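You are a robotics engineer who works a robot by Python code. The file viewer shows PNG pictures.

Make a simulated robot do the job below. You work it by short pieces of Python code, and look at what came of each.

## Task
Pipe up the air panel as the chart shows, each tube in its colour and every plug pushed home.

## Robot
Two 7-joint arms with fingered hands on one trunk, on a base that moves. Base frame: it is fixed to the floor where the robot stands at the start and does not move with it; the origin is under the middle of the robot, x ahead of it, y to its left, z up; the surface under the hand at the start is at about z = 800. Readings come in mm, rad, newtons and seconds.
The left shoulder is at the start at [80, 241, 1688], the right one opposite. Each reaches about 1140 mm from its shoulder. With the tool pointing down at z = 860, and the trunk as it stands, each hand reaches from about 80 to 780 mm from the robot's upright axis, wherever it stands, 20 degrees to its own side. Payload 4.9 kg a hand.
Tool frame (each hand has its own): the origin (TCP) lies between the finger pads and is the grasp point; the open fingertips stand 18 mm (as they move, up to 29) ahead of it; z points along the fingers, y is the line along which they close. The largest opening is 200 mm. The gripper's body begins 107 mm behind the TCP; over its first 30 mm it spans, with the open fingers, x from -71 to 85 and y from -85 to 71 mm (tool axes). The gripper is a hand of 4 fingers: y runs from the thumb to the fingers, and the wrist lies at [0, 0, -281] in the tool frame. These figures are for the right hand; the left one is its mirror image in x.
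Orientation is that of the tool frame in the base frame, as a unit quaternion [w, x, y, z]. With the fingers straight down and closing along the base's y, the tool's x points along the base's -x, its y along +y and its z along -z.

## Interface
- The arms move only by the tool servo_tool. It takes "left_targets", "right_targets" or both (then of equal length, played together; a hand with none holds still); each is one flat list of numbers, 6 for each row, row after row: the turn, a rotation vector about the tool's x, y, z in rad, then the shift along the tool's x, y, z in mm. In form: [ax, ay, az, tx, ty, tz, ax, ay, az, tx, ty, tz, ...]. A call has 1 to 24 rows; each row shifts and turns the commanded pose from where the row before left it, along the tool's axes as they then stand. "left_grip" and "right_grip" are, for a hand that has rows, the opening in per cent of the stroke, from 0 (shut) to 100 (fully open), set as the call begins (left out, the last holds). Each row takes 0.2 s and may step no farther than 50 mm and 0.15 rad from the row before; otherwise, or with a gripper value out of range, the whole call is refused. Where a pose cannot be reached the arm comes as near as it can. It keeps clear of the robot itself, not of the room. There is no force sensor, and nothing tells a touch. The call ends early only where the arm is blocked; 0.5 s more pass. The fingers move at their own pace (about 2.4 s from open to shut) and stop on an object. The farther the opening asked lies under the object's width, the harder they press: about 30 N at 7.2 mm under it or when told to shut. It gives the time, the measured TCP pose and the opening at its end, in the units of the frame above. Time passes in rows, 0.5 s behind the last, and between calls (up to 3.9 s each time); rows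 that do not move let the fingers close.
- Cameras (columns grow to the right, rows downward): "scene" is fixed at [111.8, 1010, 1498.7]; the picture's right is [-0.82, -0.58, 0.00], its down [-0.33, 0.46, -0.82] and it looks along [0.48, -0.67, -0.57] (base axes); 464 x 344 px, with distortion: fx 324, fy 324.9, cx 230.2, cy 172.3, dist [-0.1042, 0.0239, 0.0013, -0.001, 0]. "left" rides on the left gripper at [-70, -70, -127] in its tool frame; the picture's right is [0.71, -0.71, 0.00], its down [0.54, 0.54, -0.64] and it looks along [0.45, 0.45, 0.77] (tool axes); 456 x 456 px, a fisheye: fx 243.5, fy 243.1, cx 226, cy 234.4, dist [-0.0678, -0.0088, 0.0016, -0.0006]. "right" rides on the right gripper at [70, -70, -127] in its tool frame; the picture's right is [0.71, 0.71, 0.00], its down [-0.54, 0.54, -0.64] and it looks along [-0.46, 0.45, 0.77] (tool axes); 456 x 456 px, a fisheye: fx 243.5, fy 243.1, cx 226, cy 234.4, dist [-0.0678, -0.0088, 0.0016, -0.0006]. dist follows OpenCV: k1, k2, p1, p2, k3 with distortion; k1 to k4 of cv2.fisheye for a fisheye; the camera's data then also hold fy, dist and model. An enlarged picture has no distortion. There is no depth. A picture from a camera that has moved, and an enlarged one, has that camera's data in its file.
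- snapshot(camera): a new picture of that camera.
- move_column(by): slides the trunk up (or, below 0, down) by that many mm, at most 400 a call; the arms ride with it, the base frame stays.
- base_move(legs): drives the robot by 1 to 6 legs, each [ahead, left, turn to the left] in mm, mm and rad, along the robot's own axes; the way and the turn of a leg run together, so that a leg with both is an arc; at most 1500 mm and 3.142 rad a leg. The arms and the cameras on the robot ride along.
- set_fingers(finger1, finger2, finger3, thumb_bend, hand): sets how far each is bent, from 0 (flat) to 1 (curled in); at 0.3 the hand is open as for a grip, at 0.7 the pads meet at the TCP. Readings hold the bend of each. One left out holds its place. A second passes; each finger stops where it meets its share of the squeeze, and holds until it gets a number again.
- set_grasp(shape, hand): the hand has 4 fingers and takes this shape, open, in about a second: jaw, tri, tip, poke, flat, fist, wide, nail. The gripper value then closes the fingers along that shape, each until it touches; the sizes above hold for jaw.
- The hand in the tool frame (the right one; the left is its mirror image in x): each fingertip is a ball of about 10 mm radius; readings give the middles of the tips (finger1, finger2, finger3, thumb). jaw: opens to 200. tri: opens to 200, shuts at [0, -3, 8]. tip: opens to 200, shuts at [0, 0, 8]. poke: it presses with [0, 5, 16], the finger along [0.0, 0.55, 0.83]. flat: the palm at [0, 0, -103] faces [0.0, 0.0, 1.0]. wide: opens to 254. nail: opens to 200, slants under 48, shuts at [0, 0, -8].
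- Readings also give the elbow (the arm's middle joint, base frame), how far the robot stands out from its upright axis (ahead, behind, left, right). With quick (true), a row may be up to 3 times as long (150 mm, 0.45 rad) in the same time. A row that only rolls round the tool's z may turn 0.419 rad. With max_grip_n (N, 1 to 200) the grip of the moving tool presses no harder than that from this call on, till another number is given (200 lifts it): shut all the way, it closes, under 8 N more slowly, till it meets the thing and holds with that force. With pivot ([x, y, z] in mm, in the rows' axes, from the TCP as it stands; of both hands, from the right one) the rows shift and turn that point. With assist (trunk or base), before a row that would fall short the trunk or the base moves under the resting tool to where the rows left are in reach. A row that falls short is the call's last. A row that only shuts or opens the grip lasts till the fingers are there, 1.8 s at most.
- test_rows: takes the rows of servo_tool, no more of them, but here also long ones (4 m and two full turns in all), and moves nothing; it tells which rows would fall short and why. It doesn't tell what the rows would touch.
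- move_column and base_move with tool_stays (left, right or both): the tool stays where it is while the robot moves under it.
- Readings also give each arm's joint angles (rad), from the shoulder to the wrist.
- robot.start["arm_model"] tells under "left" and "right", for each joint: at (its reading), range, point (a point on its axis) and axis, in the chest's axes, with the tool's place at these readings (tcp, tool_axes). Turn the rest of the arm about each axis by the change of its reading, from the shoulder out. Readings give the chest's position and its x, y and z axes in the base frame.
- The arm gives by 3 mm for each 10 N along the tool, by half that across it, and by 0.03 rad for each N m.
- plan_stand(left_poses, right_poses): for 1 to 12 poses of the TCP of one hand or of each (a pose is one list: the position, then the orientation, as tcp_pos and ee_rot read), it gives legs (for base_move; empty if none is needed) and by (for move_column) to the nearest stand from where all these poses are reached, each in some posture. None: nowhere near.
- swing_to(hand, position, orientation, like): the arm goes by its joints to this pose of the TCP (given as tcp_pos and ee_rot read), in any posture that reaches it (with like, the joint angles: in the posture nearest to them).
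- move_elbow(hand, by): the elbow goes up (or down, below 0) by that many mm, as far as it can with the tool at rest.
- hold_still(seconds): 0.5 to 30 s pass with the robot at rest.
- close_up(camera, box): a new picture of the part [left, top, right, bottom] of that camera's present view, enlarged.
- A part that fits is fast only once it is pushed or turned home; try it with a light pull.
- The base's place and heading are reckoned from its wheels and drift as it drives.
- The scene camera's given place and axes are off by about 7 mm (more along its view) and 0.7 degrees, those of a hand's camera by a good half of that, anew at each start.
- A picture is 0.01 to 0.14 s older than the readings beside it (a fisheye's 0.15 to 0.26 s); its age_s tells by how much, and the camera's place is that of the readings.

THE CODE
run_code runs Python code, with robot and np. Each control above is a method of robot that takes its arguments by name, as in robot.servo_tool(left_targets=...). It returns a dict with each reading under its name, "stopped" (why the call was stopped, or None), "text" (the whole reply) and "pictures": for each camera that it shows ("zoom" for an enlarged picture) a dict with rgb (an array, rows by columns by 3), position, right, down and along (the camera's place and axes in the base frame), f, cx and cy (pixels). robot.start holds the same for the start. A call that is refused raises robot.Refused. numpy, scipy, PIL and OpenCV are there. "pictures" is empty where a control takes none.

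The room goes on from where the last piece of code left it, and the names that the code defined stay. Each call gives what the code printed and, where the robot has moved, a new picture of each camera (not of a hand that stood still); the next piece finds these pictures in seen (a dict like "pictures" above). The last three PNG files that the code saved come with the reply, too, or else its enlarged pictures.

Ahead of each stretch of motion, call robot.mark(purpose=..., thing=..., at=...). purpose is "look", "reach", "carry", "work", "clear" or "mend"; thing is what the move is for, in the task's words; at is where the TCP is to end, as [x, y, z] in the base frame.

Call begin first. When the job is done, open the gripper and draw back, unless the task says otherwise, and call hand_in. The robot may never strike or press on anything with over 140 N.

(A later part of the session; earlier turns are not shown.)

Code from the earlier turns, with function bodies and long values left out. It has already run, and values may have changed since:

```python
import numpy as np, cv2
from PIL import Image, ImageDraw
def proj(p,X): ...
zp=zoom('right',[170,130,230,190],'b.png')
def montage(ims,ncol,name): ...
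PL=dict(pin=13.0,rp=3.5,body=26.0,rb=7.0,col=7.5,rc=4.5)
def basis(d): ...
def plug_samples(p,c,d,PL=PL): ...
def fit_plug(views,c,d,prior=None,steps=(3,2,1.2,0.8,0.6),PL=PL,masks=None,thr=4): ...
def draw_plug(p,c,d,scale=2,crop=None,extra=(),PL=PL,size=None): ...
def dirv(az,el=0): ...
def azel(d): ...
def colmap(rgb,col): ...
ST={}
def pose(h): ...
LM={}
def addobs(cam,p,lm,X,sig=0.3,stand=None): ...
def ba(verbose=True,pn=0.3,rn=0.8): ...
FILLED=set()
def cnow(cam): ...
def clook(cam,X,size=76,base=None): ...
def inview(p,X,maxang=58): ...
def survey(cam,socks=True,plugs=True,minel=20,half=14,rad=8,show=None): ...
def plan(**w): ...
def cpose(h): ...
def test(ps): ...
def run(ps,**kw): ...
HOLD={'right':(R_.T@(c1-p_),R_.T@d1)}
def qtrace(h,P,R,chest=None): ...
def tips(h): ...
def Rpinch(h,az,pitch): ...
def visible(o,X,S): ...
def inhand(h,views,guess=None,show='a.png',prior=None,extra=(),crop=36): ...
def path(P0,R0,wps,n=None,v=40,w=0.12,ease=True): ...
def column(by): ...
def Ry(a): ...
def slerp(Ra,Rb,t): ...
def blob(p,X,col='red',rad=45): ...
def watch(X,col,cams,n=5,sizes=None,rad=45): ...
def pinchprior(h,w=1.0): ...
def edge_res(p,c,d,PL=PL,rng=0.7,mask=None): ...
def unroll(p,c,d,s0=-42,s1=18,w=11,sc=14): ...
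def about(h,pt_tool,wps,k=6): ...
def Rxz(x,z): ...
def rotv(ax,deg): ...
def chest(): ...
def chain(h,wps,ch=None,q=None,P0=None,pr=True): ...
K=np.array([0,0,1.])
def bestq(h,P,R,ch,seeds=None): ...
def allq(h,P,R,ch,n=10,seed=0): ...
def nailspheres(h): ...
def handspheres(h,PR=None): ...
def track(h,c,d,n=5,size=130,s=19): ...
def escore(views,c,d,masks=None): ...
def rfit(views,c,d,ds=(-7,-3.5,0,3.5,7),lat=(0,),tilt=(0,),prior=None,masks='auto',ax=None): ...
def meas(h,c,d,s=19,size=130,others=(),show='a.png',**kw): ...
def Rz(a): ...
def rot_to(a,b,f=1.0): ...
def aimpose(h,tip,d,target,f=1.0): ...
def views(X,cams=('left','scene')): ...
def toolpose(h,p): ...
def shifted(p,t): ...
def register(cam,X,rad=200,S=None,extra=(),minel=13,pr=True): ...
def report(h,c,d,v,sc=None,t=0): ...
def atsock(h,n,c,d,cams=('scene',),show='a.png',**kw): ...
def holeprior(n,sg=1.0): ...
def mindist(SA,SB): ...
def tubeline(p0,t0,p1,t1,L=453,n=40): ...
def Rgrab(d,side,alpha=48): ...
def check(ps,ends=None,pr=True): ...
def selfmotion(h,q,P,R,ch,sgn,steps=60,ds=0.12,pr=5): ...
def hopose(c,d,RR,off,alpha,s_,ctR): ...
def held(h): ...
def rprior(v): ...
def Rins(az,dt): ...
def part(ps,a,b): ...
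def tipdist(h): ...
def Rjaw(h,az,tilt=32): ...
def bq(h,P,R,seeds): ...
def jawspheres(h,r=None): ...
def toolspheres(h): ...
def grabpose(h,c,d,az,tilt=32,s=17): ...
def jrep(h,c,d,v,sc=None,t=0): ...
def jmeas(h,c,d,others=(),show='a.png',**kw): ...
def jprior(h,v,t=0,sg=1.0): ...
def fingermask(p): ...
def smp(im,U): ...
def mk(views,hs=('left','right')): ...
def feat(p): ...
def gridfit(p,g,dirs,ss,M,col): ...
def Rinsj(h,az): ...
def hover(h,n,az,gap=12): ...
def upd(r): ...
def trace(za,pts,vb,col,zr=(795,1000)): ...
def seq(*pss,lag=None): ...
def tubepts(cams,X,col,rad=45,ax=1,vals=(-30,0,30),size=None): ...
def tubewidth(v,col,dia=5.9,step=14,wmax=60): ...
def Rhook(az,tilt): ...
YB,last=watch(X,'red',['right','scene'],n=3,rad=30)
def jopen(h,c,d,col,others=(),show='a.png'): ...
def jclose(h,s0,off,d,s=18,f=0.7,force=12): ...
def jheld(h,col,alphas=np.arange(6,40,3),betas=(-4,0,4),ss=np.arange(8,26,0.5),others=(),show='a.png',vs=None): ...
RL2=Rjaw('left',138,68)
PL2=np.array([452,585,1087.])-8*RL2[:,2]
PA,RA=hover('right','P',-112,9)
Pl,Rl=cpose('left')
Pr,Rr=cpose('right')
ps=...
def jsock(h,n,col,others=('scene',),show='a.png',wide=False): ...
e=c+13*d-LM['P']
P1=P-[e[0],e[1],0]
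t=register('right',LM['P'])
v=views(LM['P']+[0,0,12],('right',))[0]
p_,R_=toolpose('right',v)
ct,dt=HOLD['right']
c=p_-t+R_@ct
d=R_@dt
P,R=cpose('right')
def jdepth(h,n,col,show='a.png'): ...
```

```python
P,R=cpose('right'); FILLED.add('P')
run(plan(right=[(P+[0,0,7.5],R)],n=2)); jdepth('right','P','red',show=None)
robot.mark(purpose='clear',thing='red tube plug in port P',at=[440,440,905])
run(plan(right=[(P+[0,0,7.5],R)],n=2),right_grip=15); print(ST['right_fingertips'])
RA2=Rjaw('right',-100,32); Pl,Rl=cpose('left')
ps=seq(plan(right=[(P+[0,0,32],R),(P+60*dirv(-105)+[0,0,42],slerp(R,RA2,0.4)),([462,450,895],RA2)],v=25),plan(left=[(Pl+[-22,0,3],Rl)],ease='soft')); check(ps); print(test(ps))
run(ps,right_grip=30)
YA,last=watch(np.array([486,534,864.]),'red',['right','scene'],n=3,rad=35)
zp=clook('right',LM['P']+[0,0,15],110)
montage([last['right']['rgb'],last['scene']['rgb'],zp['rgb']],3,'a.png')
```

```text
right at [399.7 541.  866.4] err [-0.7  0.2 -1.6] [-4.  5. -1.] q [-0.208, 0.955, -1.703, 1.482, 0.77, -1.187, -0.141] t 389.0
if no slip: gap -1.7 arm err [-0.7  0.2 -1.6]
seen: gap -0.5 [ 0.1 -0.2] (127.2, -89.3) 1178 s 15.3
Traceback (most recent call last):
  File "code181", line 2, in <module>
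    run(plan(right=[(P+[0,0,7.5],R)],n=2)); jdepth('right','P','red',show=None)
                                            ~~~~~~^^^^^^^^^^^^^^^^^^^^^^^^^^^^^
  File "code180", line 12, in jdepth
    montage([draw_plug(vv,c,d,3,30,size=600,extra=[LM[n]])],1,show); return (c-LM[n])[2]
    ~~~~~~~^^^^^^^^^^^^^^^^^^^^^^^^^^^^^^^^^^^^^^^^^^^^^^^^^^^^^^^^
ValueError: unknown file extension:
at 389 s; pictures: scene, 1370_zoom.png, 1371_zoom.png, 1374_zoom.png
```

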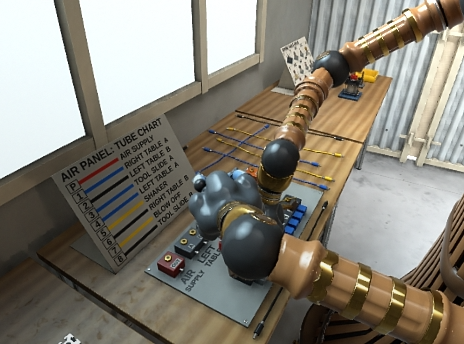

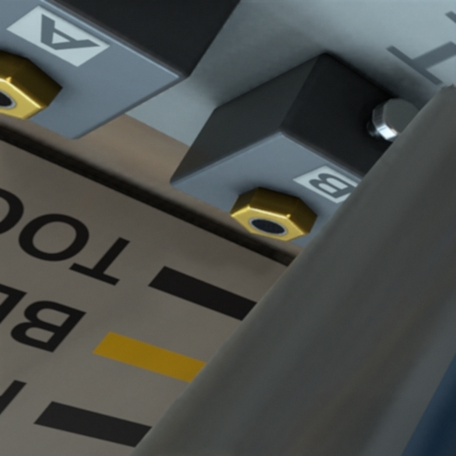

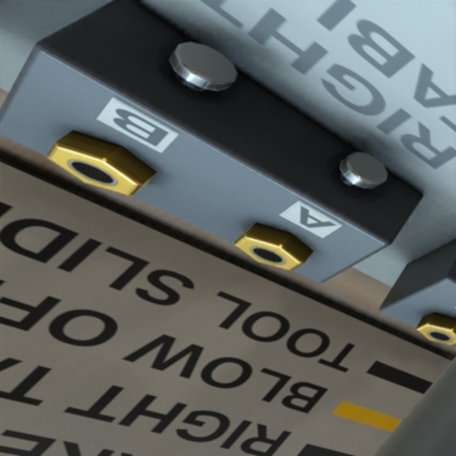

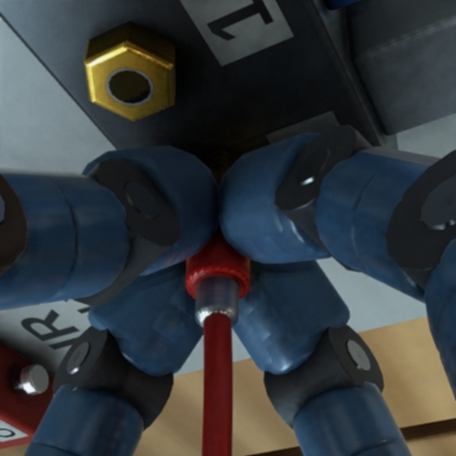

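```python
_mont=montage
def montage(ims,ncol,name):
    if name: _mont(ims,ncol,name)
P,R=cpose('right')
robot.mark(purpose='clear',thing='red tube plug in port P',at=[462,450,895])
run(plan(right=[(P,R)],n=2),right_grip=15); print(ST['right_fingertips'])
RA2=Rjaw('right',-100,32); Pl,Rl=cpose('left')
ps=seq(plan(right=[(P+[0,0,25],R),(P+60*dirv(-105)+[0,0,35],slerp(R,RA2,0.4)),([462,450,895],RA2)],v=25),plan(left=[(Pl+[-22,0,2],Rl)],ease='soft')); check(ps); print(test(ps))
run(ps,right_grip=30)
YA,last=watch(np.array([486,534,864.]),'red',['right','scene'],n=3,rad=35)
zp=clook('right',LM['P']+[0,0,15],110)
montage([last['right']['rgb'],last['scene']['rgb'],zp['rgb']],3,'a.png')
```

```text
right at [397.  539.8 866.9] err [-3.4 -1.  -1.1] [0. 3. 1.] q [-0.206, 0.955, -1.705, 1.484, 0.768, -1.185, -0.14] t 390.4
[[25.0, 0.8, 7.3], [0.0, 24.7, 7.7], [-24.4, -0.1, 8.0], [-0.1, -25.2, 8.0]]
row, L-R, L-tube, R-tube, chord
0 39 | 1 29 | 2 34 | 3 69 | 4 99 | 5 115 | 6 126 | 7 133 | 8 136 | 9 136 | 10 136 | 11 136
every row is in reach
right at [462.3 450.2 896.4] err [0.3 0.2 1.4] [-3.  0. -2.] q [0.236, 1.0, -1.909, 1.733, 0.756, -0.848, -0.436] t 392.8
left at [ 427.8  592.7 1095.1] err [3.3 2.7 3.1] [-0. -4.  5.] q [-0.632, -0.838, 1.134, 2.189, 1.784, -1.052, -1.958] t 392.8
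right [[2, 0, 1], [1, 0, 1], [1, 0, 1]]
scene [[-2, 0, -1], [-2, 0, -1], [-2, 0, -1]]
mean [458.5 534.1 852.4] [1.81, 1.81]
at 394 s; pictures: scene, right, left, a.png
```

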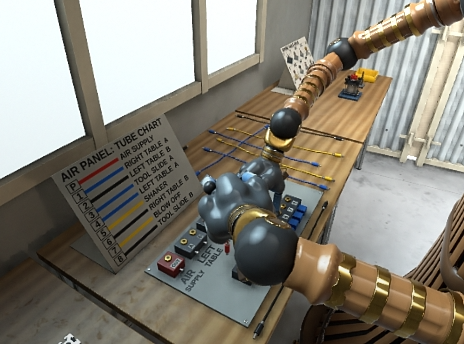

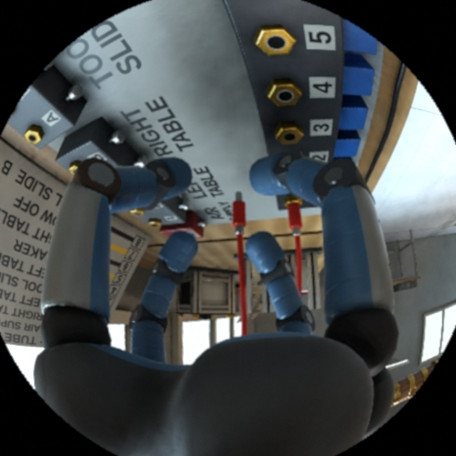

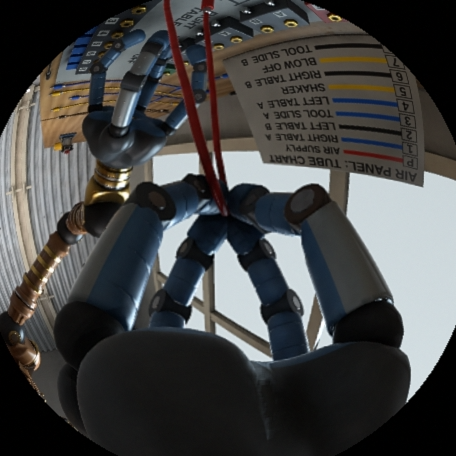

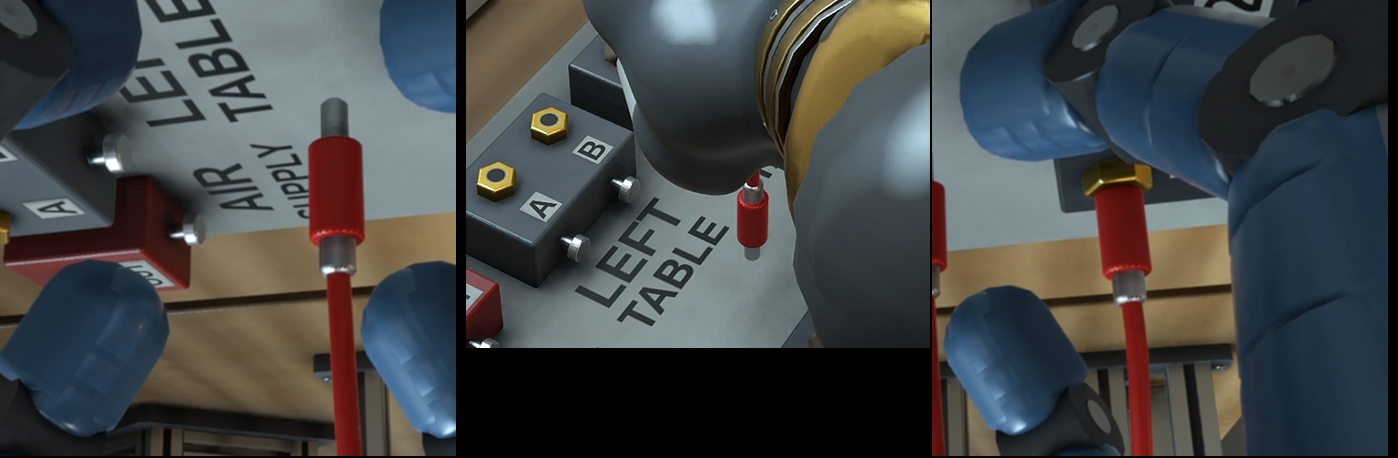

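```python
Pl,Rl=cpose('left'); d=-K; c=np.array([479,534,849.])+13*d; P,R,e=grabpose('right',c,d,-95,s=21)
ps=seq(plan(left=[(Pl+[20,0,-3],Rl)],ease='soft'),plan(right=[(P+50*e+[0,0,10],R)],n=5),lag=[0,6]); check(ps); print(test(ps))
robot.mark(purpose='reach',thing='other plug of the red tube',at=P.tolist())
run(ps)
YA,last=watch(c+13*K,'red',['right','scene'],n=4,rad=30)
montage([last['right']['rgb'],last['scene']['rgb']],3,'a.png')
```

```text
row, L-R, L-tube, R-tube, chord
0 131 | 1 131 | 2 131 | 3 131 | 4 131 | 5 131 | 6 131 | 7 130 | 8 129 | 9 125 | 10 121 | 11 119
every row is in reach
left at [ 447.   592.7 1092.3] err [2.5 2.7 3.3] [-0. -0.  1.] q [-0.681, -0.812, 1.155, 2.168, 1.758, -1.044, -1.934] t 396.7
right at [473.2 479.2 873.6] err [-1.1 -0.8 -0.2] [-1.  6. -2.] q [0.134, 1.03, -1.906, 1.585, 0.887, -0.742, -0.576] t 396.7
right [[0, 0, 0], [0, 0, 0], [0, 0, 0], [0, 0, 0]]
scene [[0, 0, 0], [0, 0, 0], [0, 0, 0], [0, 0, 0]]
mean [477.9 535.9 850.9] [0.03, 0.03]
at 397 s; pictures: scene, right, left, a.png
```

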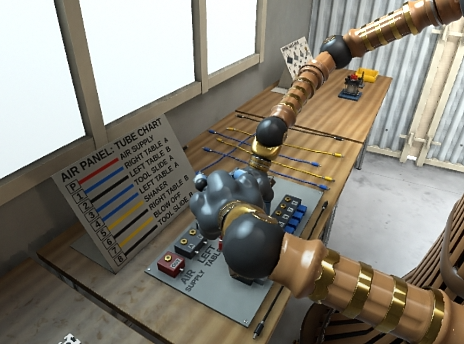

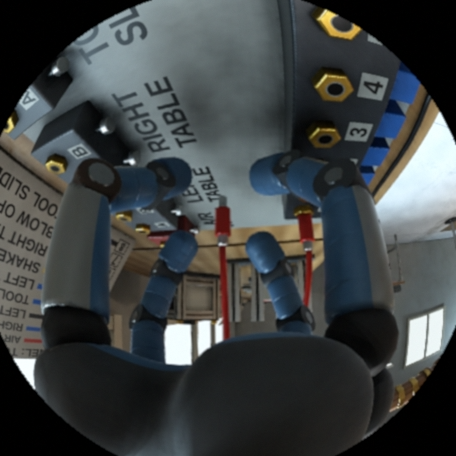

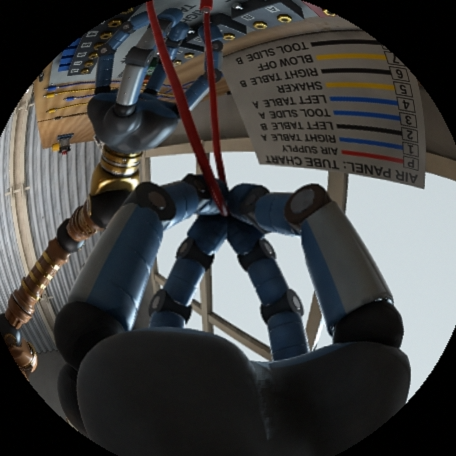

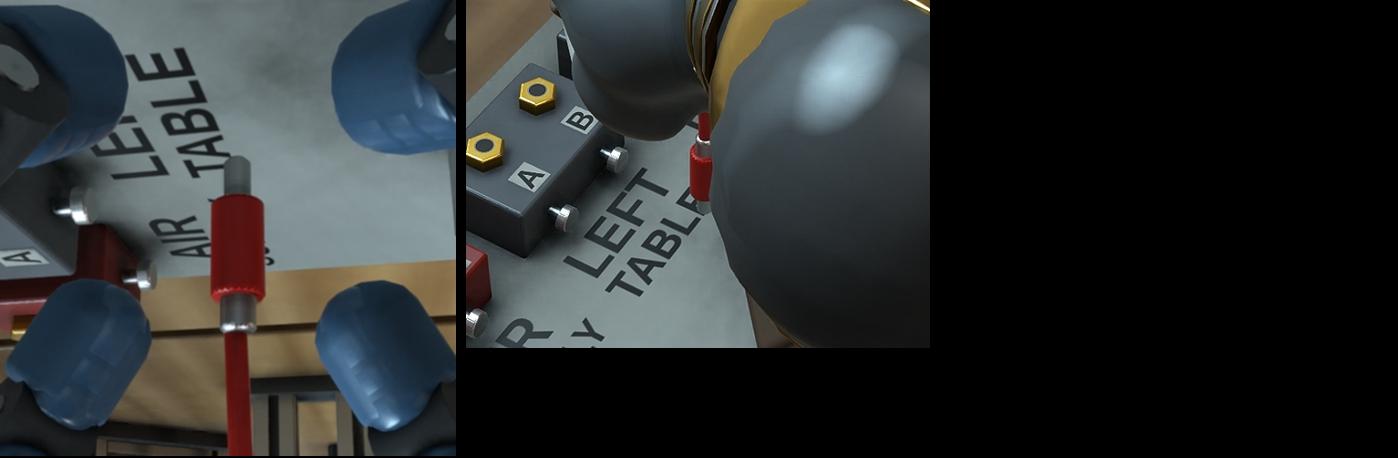

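```python
c=YA+13*d; P,R,e=grabpose('right',c,d,-95,s=20); P=P+[1,0,1]
run(plan(right=[(P,R)],n=4))
c,d,s0,off=jopen('right',c,d,'red',show='b.png')
if np.linalg.norm(off)<12 and 12<s0<28:
    jclose('right',s0,off,d,s=19.5)
    c,d=jheld('right','red')
```

```text
right at [478.3 532.8 866. ] err [-0.3  1.2  0.3] [-4.  6. -0.] q [-0.01, 1.016, -1.836, 1.442, 0.932, -0.728, -0.602] t 398.0
right plug [479.4 535.9 838.4] (-36.3, -89.9) 19.5 | tool [ 7.9 -8.8 25.2] [ 0.37 -0.38  0.85] alpha 31.7 toward -46 | s 20.2 xy [ 0.5 -1.2]
   s 20.8 offset(tool) [ 0.2 -1.  -0.5]
right at [477.3 531.4 863.9] err [-1.6  0.5 -0.5] [-2.  3. -3.] q [-0.007, 1.012, -1.838, 1.44, 0.927, -0.724, -0.602] t 398.9
right at [477.4 531.5 864. ] err [-1.5  0.6 -0.4] [-5.  3. -4.] q [-0.007, 1.012, -1.838, 1.442, 0.927, -0.724, -0.602] t 400.2
[[16.0, 0.2, 8.5], [-0.6, 14.9, 9.1], [-14.0, -1.1, 8.0], [-0.5, -14.9, 7.1]] 10.8
[(1978, 4, 15.6), (1845, 23, 17.5), (1842, 23, 17.5), (1662, 24, 17.5), (1653, 10, 12.1)]
right plug [479.1 543.7 844.3] (82.8, -61.6) 1978 | tool [ 0.9 -1.3 23.8] [ 0.03 -0.06  1.  ] alpha 3.7 toward -63 | s 15.8 xy [ 0.4 -0.4]
at 400 s; pictures: scene, right, b.png, a.png
```

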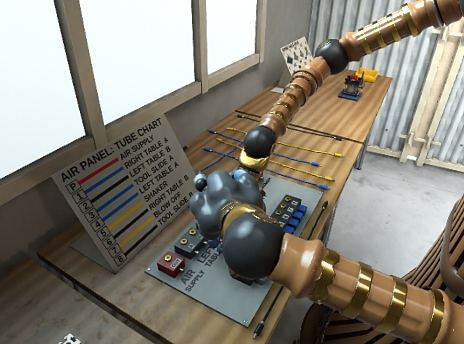

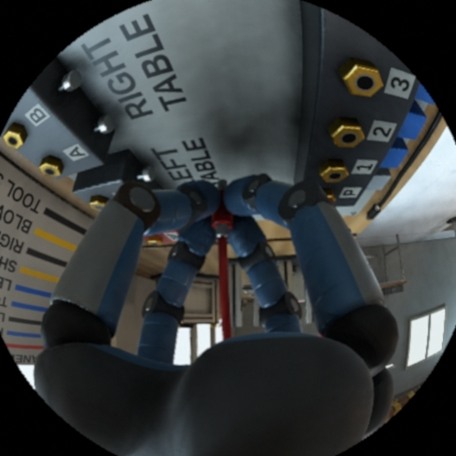

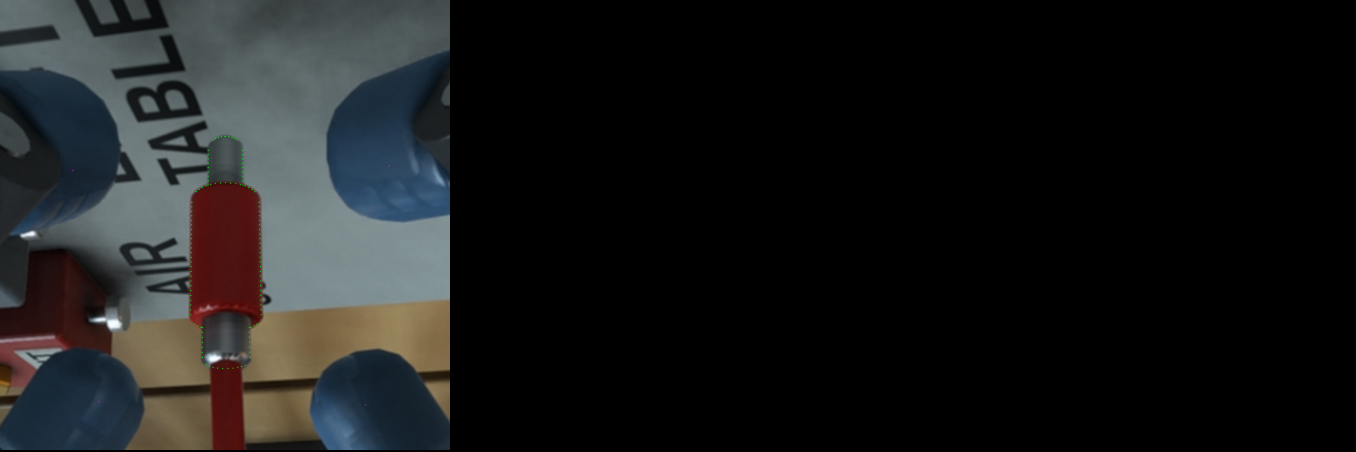

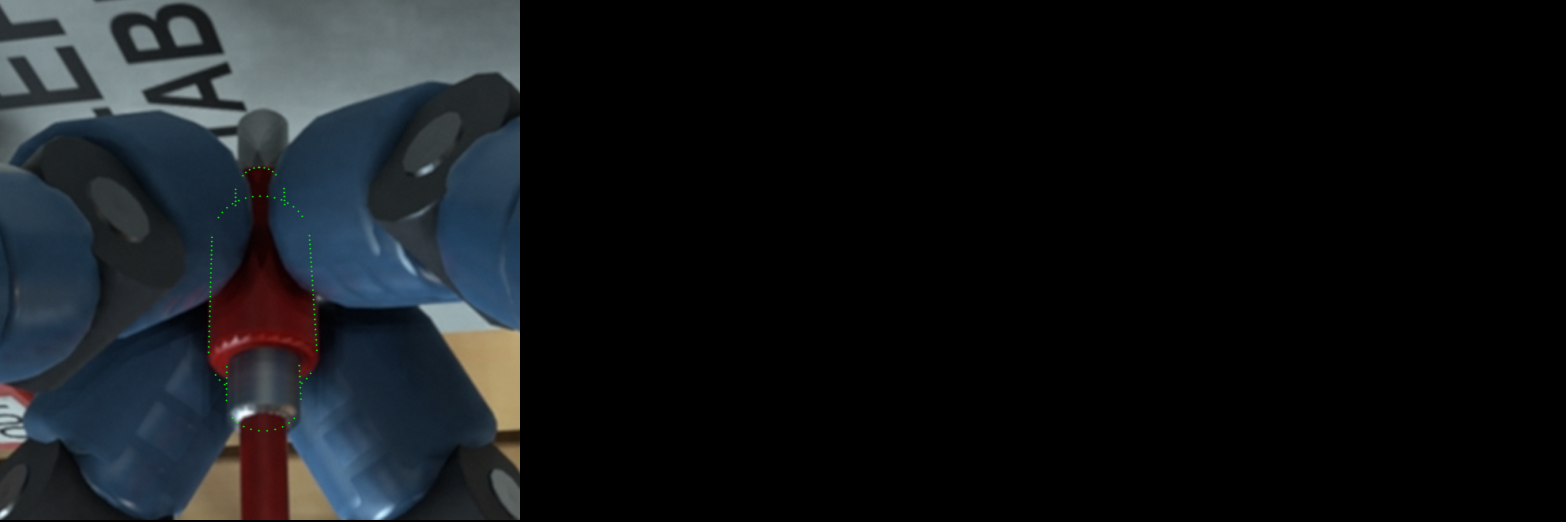

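```python
code='''
def gridfit(p,g,dirs,ss,M,col):
    F=cv2.GaussianBlur(feat(p),(0,0),1.0); cm=colmap(p['rgb'],col).astype(np.float32)*(fingermask(p)<1); res=[]
    for d in dirs:
        c0=g+np.mean(ss)*d; S=plug_samples(p,c0,d,PL); s=np.array([x[0] for x in S]); off=np.array([x[1]*x[2] for x in S]); T=np.array([x[3] for x in S]); kk=np.array([x[4] for x in S])
        X=g+(ss[:,None]+s[None])[...,None]*d+off[None]; U=proj(p,X); tt=proj(p,X+0.1*T[None])-U; tt/=np.linalg.norm(tt,axis=-1,keepdims=True)+1e-9; N=np.stack([-tt[...,1],tt[...,0]],-1)
        gr=np.minimum(np.linalg.norm(smp(F,U+1.5*N)-smp(F,U-1.5*N),axis=-1),28)-7; ok=M(X.reshape(-1,3),None,None).reshape(X.shape[:2])
        sc=(gr*ok*np.where(kk>=3,2.5,1)).sum(1)
        w=p['position']-c0; w-=d*(w@d); w/=np.linalg.norm(w)
        ln=lambda a,b,r: g+(ss[:,None]+np.arange(a,b,1.)[None])[...,None]*d+r*w
        sc=sc+15*smp(cm,proj(p,ln(-25,-0.5,6.7))).sum(1)-15*smp(cm,proj(p,ln(-34,-29.5,4.45))).sum(1)
        if col!='black': sc=sc-60*np.maximum(0,smp(cm,proj(p,ln(8,12.5,3.2)))).sum(1)
        j=sc.argmax(); res.append((sc[j],g+ss[j]*d,d))
    res.sort(key=lambda t:-t[0]); return res
'''
exec(code); open('helper.py','a').write(code)
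c,d=jheld('right','red',alphas=np.arange(12,36,3))
a=np.degrees(np.arccos(HOLD['right'][1][2]))
PA,RA=hover('right','AIR',-105,9); Pl,Rl=cpose('left'); Pr,Rr=cpose('right')
RL2=Rjaw('left',150,66); PL2=np.array([440,678,1020.])-8*RL2[:,2]
ps=plan(left=[((Pl+PL2)/2+[0,4,4],slerp(Rl,RL2,0.5)),(PL2,RL2)],right=[(Pr+[5,8,32],slerp(Rr,RA,0.3)),(PA+[-25,-30,10],slerp(Rr,RA,0.8)),(PA,RA)],v=25); check(ps); s_=test(ps); print(s_)
ct,dt=HOLD['right']; print([(int(np.linalg.norm(a_+ra[:,2]*8-(b+rb@(ct-34.5*dt)))),int(np.linalg.norm(a_+ra[:,2]*8-LM['P']-34.5*K))) for a_,ra,b,rb in zip(*ps['left'],*ps['right'])])
```

```text
[(1841, 23, 17.5), (1840, 23, 17.5), (1839, 23, 17.5), (1654, 24, 17.5), (1624, 21, 17.6)]
right plug [478.3 539.  840.8] (85.1, -81.4) 1841 | tool [ 5.3 -5.2 24.2] [ 0.28 -0.28  0.92] alpha 23.3 toward -45 | s 17.6 xy [ 0.4 -0.2]
row, L-R, L-tube, R-tube, chord
0 81 | 1 71 | 2 63 | 3 58 | 4 54 | 5 52 | 6 56 | 7 62 | 8 66
every row is in reach
[(220, 217), (202, 215), (183, 211), (177, 208), (171, 205), (169, 203), (170, 201), (175, 200), (178, 199)]
at 400 s; pictures: scene, a.png
```

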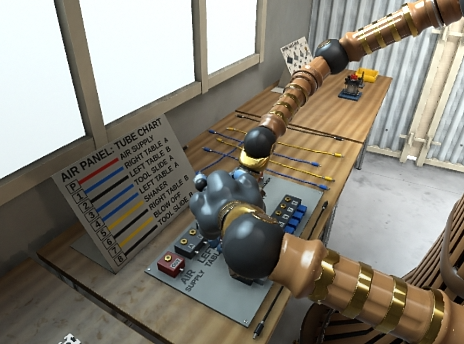

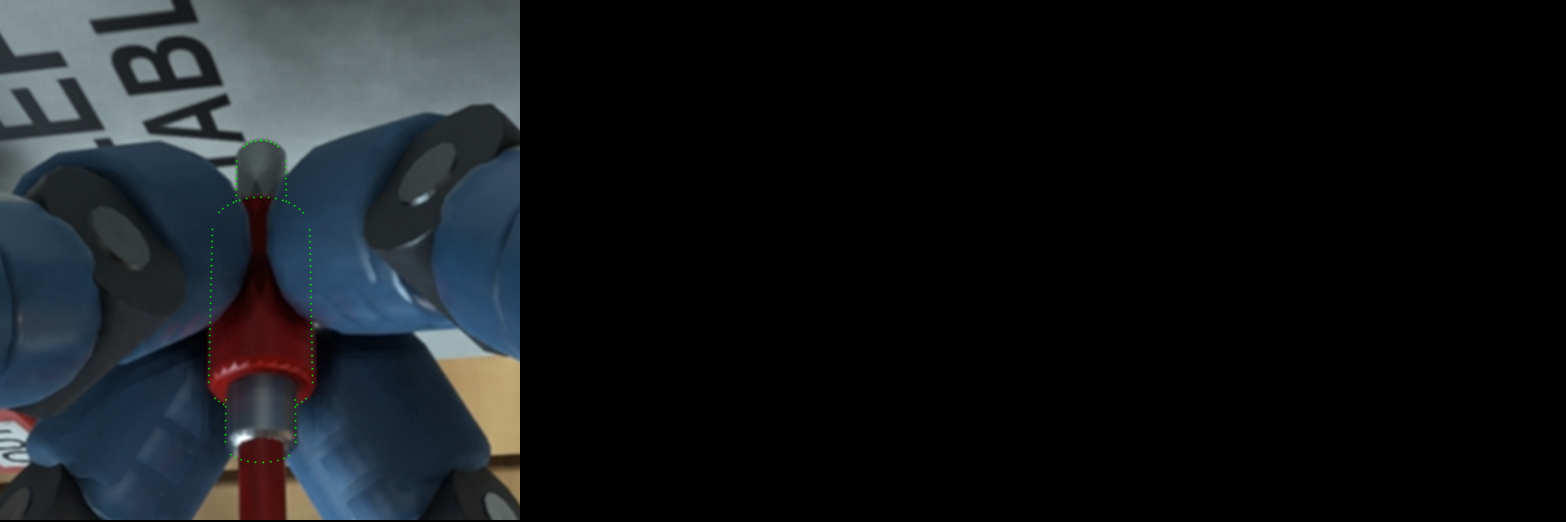

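```python
robot.mark(purpose='carry',thing='red tube plug to AIR SUPPLY',at=PA.tolist())
run(ps); print(ST['right_fingertips'])
c,d,t,v2=jsock('right','AIR','red',others=('left',),wide=True)
```

```text
left at [ 435.3  683.8 1026.3] err [1.6 2.1 3. ] [ 3. -0. -2.] q [-0.588, -0.789, 1.136, 2.012, 1.735, -0.979, -2.018] t 402.5
right at [567.1 640.3 889.8] err [-0.4 -0.1 -1.6] [4. 6. 3.] q [-0.443, 1.115, -1.599, 0.843, 1.229, -0.841, -0.745] t 402.5
[[15.1, 0.1, 7.6], [0.5, 14.8, 6.7], [-12.8, -0.6, 7.3], [-0.4, -13.7, 7.5]]
reg right [ 2.8 -0.4  0.1] sd [0.2 0.5 0.6] [('AIR', 0.0), ('LTA', 0.0)]
[(1686, 19, 17.4), (1684, 19, 17.4), (1679, 18, 17.4), (1678, 18, 17.5), (1065, 14, 17.3)]
right plug [567.1 644.2 866.6] (94.4, -85.0) 1686 | tool [ 4.7 -4.  23.7] [ 0.24 -0.21  0.95] alpha 18.6 toward -42 | s 16.6 xy [ 0.7 -0.5]
tip-hole [-4.   2.5  9.3] (94.4, -85.0)
reg left [ 3.1 -0.8  1.9] sd [0.8 0.5 0.4] [('AIR', 0.1), ('LTA', 0.1), ('LTB', 0.1), ('RTA', 0.1)]
at 402 s; pictures: scene, right, left, a.png
```

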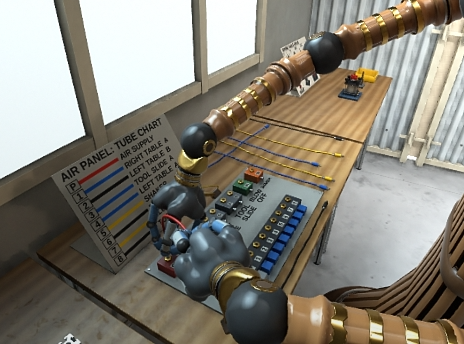

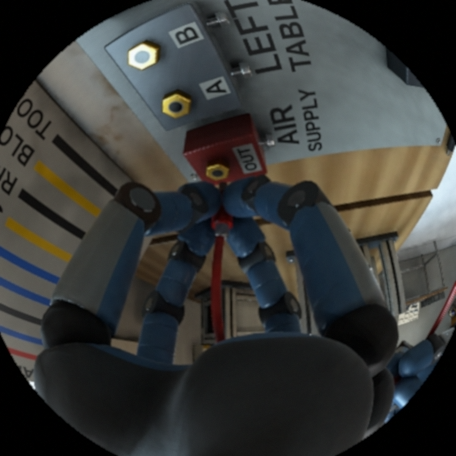

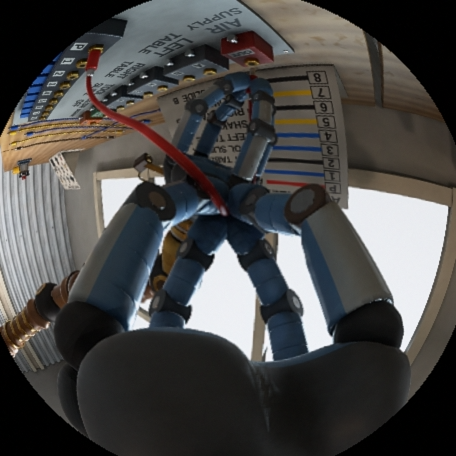

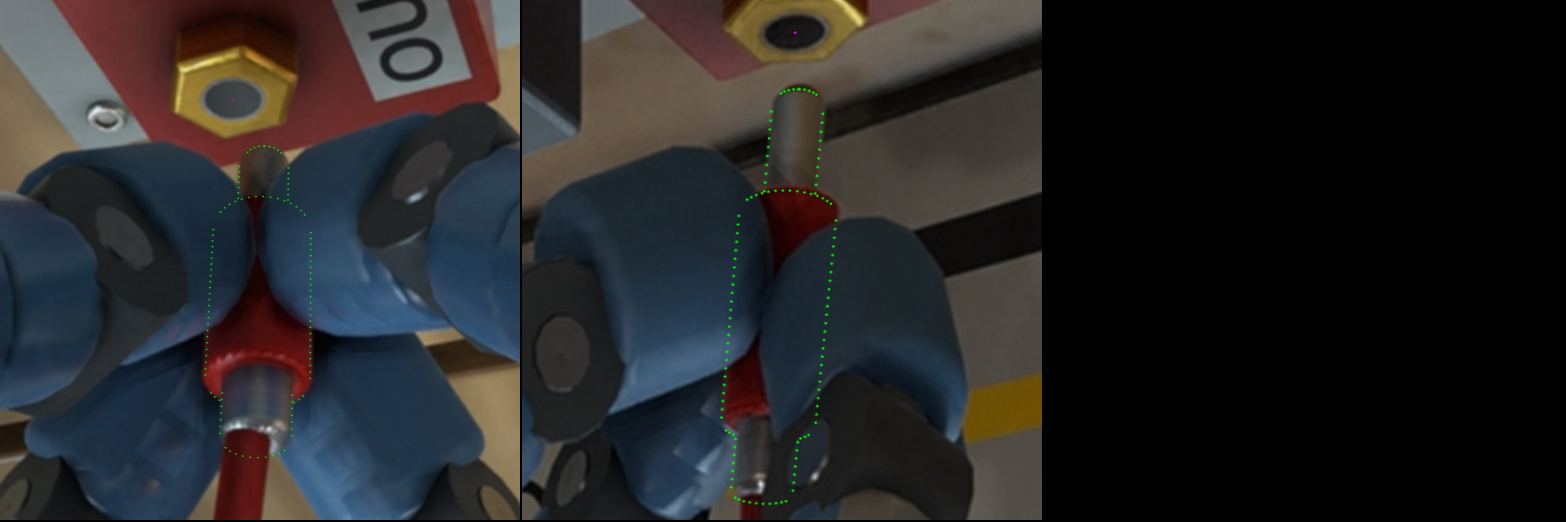

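```python
def slipcheck(h,n,col,show='a.png'):
    t=register(h,LM[n],pr=False); v=views(LM[n]+[0,0,12],(h,))[0]; p_,R_=toolpose(h,v); ct,dt=HOLD[h]; c=p_-t+R_@ct; d=R_@dt; vv=shifted(v,t); M=mk([vv])
    res=gridfit(vv,c-15*d,[d],np.arange(7,17.1,0.5),M[0],col); slip=float((c-res[0][1])@d)
    print('no-slip tip-hole',(c+13*d-LM[n]).round(1),'slip',round(slip,1),'arm err',(pose(h)[0]-cpose(h)[0]).round(1))
    montage([draw_plug(vv,c,d,3,30,size=520,extra=[LM[n]])],1,show); return (c+13*d-LM[n])[2]+slip,slip
def insert(h,n,col,c,d,thing):
    tip=c+13*d; P,R=aimpose(h,tip,d,LM[n]+[0,0,3.0])
    robot.mark(purpose='work',thing=thing,at=(P-[0,0,16]).tolist())
    run(plan(**{h:[(P,R),(P-[0,0,4],R),(P-[0,0,9],R)]},v=4.5,wr=0.05,ease=False))
    z,slip=slipcheck(h,n,col,'b.png')
    if z>-2.0 or slip>2.5: print('NOT IN'); return False
    P1=P-[0,0,10]; P2=P1-[0,0,13+z+5]
    run(seq(plan(**{h:[(P1,R),(P1-[0,0,1],R),(P2,R)]},v=3.2,ease=False),lag=[1]),**{'max_grip_n':30,h+'_grip':0})
    g=jdepth(h,n,col); return g<1.0
ok=insert('right','AIR','red',c,d,'red tube plug in AIR SUPPLY'); print(ok)
vs=views(LM['AIR']+[0,0,15],('left',)); Image.fromarray(vs[0]['rgb']).save('c.png')
```

```text
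right at [570.3 642.3 877.1] err [-0.9  1.2  0.6] [5. 0. 5.] q [-0.552, 1.124, -1.576, 0.677, 1.267, -0.892, -0.815] t 403.6
no-slip tip-hole [ 1.1  0.5 -5.4] slip 0.0 arm err [-0.9  1.2  0.6]
right at [570.7 640.6 867.2] err [-0.5 -0.5  4.3] [ 1.  2. -4.] q [-0.585, 1.112, -1.557, 0.611, 1.279, -0.88, -0.848] t 405.0
if no slip: gap -2.0 arm err [-0.5 -0.5  4.3]
seen: gap -0.5 [ 0.2 -0.2] (138.2, -89.3) 808 s 15.4
True
at 405 s; pictures: scene, right, b.png, a.png, c.png
```

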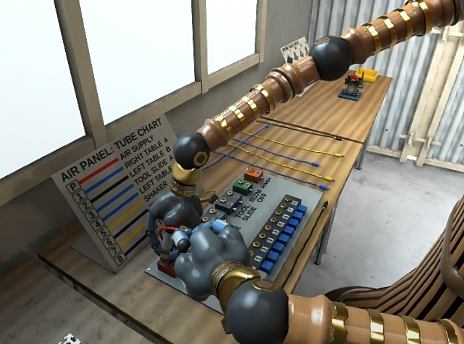

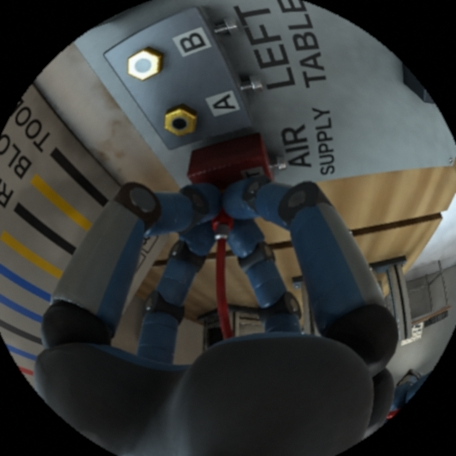

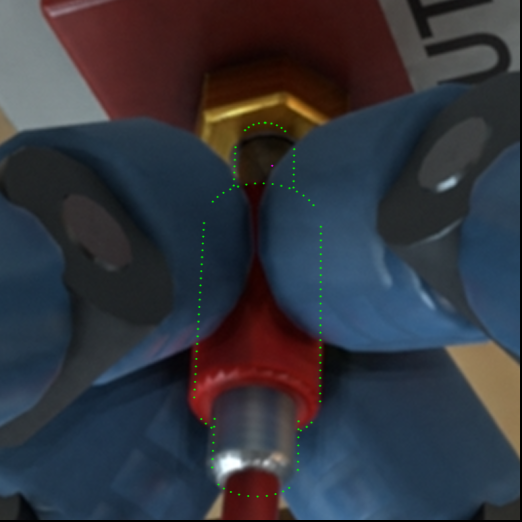

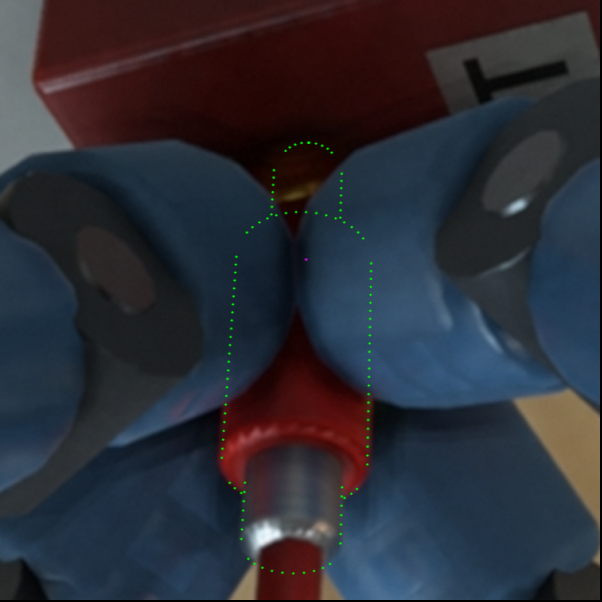

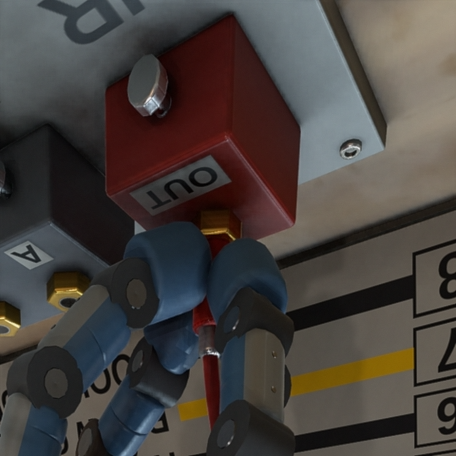

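```python
import inspect
FILLED.add('AIR')
P,R=cpose('right'); print(P.round(1),pose('right')[0].round(1),azel(R[:,2]))
robot.mark(purpose='clear',thing='red tube plug in AIR',at=(P+[0,0,31]).tolist())
run(plan(right=[(P+[0,0,6],R)],n=2))
print('err after up',(pose('right')[0]-cpose('right')[0]).round(1))
run(plan(right=[(P+[0,0,6],R)],n=1),right_grip=15)
print(ST['right_fingertips'],ST['right_gripper_width'])
vs=views(LM['AIR']+[0,0,20],('right','scene','left')); montage([v['rgb'] for v in vs],3,'a.png')
```

```text
[571.2 641.1 862.9] [570.7 640.6 867.2] (70.6, -71.4)
right at [570.6 640.6 867.5] err [-0.6 -0.5 -1.4] [-1.  4. -3.] q [-0.578, 1.114, -1.559, 0.627, 1.274, -0.887, -0.838] t 405.6
err after up [-0.6 -0.5 -1.4]
right at [570.3 641.9 866.6] err [-0.9  0.8 -2.3] [ 1.  2. -4.] q [-0.576, 1.112, -1.56, 0.63, 1.271, -0.881, -0.834] t 406.9
[[25.6, 0.2, 8.9], [-0.5, 24.8, 9.0], [-24.7, -0.5, 8.4], [1.1, -25.4, 7.9]] 30.0
at 407 s; pictures: scene, right, a.png
```

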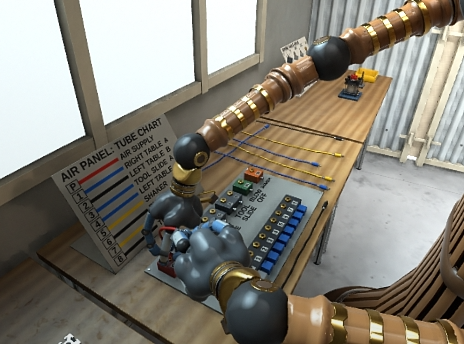

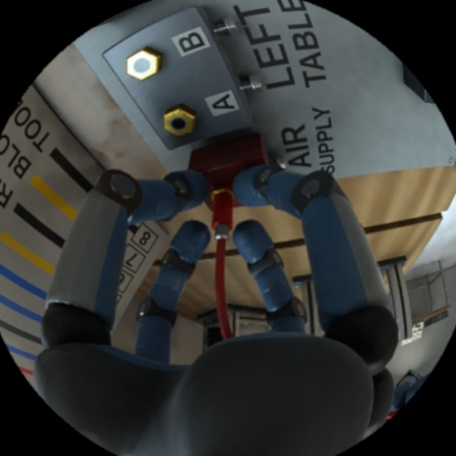

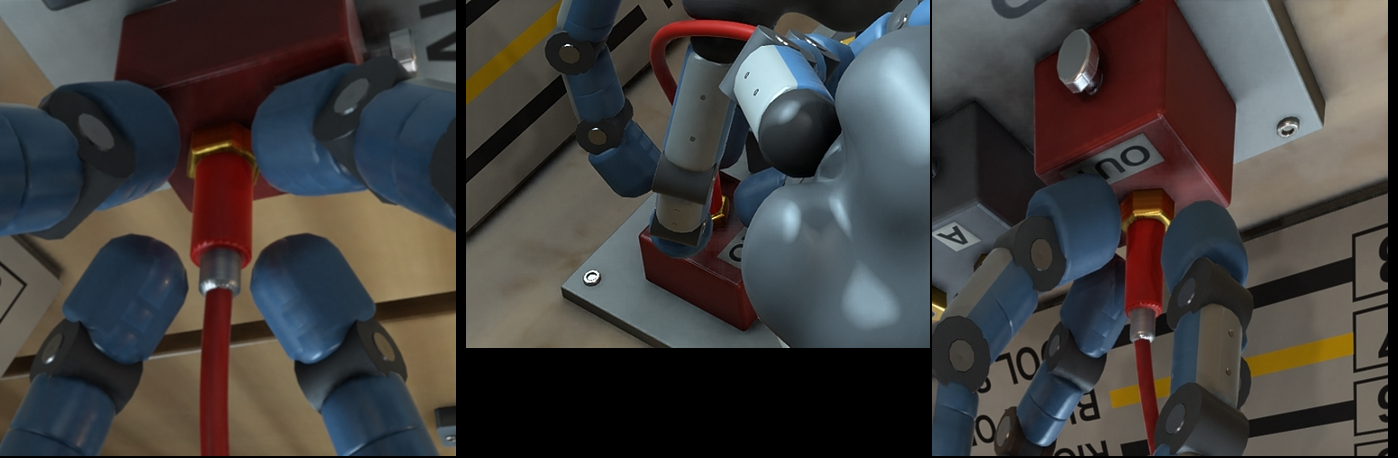

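```python
P,R=cpose('right'); PL,RL=cpose('left')
print(PL.round(1),azel(RL[:,2]),ST['left_fingertips'],ST['left_gripper_width'])
print([k for k in ST.keys()])
ps=plan(right=[(P+[0,0,25],R),(P+[0,0,60]+110*dirv(-105),R)],v=25)
print(len(ps['right'][0])); check(ps); test(ps)
s=robot.snapshot(camera='left')['pictures']['left']; z=robot.close_up(camera='scene',box=[120,160,330,330])['pictures']['zoom']
montage([s['rgb'],z['rgb']],2,'a.png')
```

```text
[ 433.7  681.7 1023.3] (-30.0, -24.0) [[-14.6, -2.9, 7.4], [-2.5, 7.8, 4.7], [8.4, 0.4, 5.0], [-0.4, -13.2, 8.2]] 9.2
['stopped', 'text', 'time', 'left_tcp_pos', 'left_ee_rot', 'left_gripper_width', 'left_shape', 'left_bend', 'left_fingertips', 'left_joint angles', 'left_elbow', 'right_tcp_pos', 'right_ee_rot', 'right_gripper_width', 'right_shape', 'right_bend', 'right_fingertips', 'right_joint angles', 'right_elbow', 'trunk travel left (down, up)', 'robot x, y, heading', 'stands out', 'chest position', 'chest axes', "left joints allow a turn about the tool's z of", "right joints allow a turn about the tool's z of", 'left hand out of reach, approached as far as the arm can']
8
row, L-R, L-tube, R-tube, chord
0 64 | 1 62 | 2 62 | 3 66 | 4 73 | 5 80 | 6 93 | 7 101
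at 407 s; pictures: scene, a.png
```

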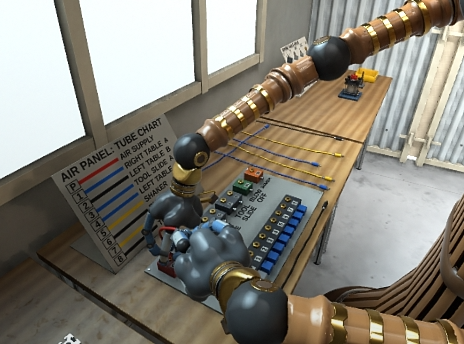

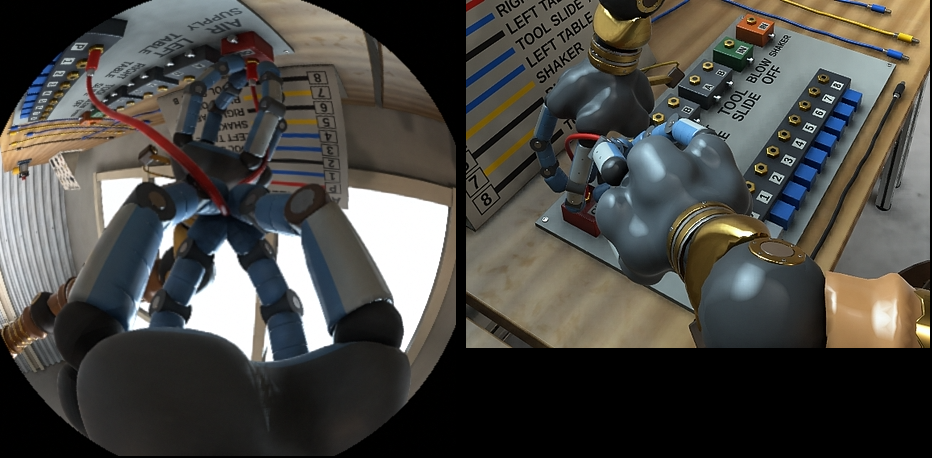

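```python
P,R=cpose('right'); PL,RL=cpose('left')
robot.mark(purpose='clear',thing='red tube',at=(P+[0,0,90]+150*dirv(-105)).tolist())
run(plan(right=[(P+[0,0,25],R)],n=2))
ps=plan(right=[(P+[0,0,60]+100*dirv(-105),R),(P+[0,0,110]+170*dirv(-105),R)],left=[(PL+[-5,20,-25],RL),(PL+[-10,35,-55],RL)],v=35)
run(ps,right_grip=30,left_grip=62,max_grip_n=10)
```

```text
right at [570.7 641.1 889. ] err [-0.5  0.  -4.9] [-2. -3. -3.] q [-0.529, 1.145, -1.607, 0.728, 1.26, -0.906, -0.768] t 407.8
right at [527.5 478.1 977.9] err [ 0.3  1.2 -1. ] [ 1.  2. -4.] q [0.012, 1.232, -1.773, 1.6, 1.068, -1.093, -0.391] t 409.7
left at [424.8 717.8 971.4] err [1.1 1.1 3.1] [-2. -0.  1.] q [-0.607, -0.742, 1.161, 1.824, 1.799, -1.031, -2.19] t 409.7
at 410 s; pictures: scene, right, left
```

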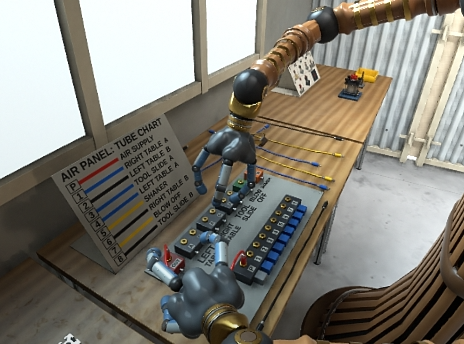

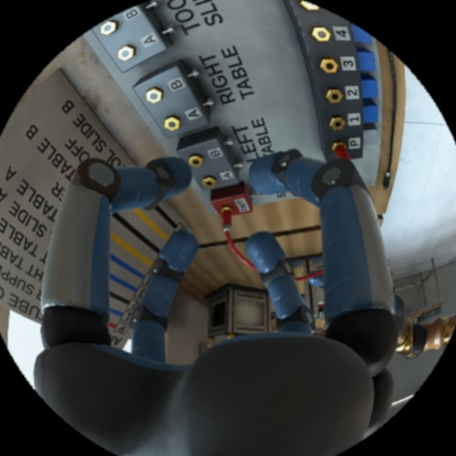

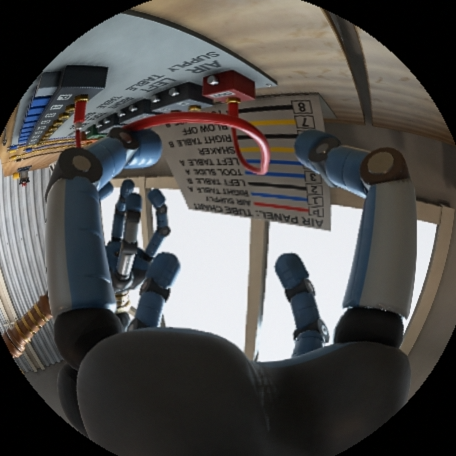

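```python
z1=robot.close_up(camera='left',box=[40,60,280,240])['pictures']['zoom']; z2=robot.close_up(camera='scene',box=[130,205,290,335])['pictures']['zoom']; z3=robot.close_up(camera='right',box=[200,120,380,300])['pictures']['zoom']
montage([z1['rgb'],z2['rgb'],z3['rgb']],3,'a.png')
p_,R_=pose('left'); print([(p_+R_@np.array(t)).round(0) for t in ST['left_fingertips']])
```

```text
[array([388., 680., 923.]), array([ 424.,  661., 1014.]), array([ 475.,  748., 1014.]), array([439., 769., 922.])]
at 410 s; pictures: a.png
```

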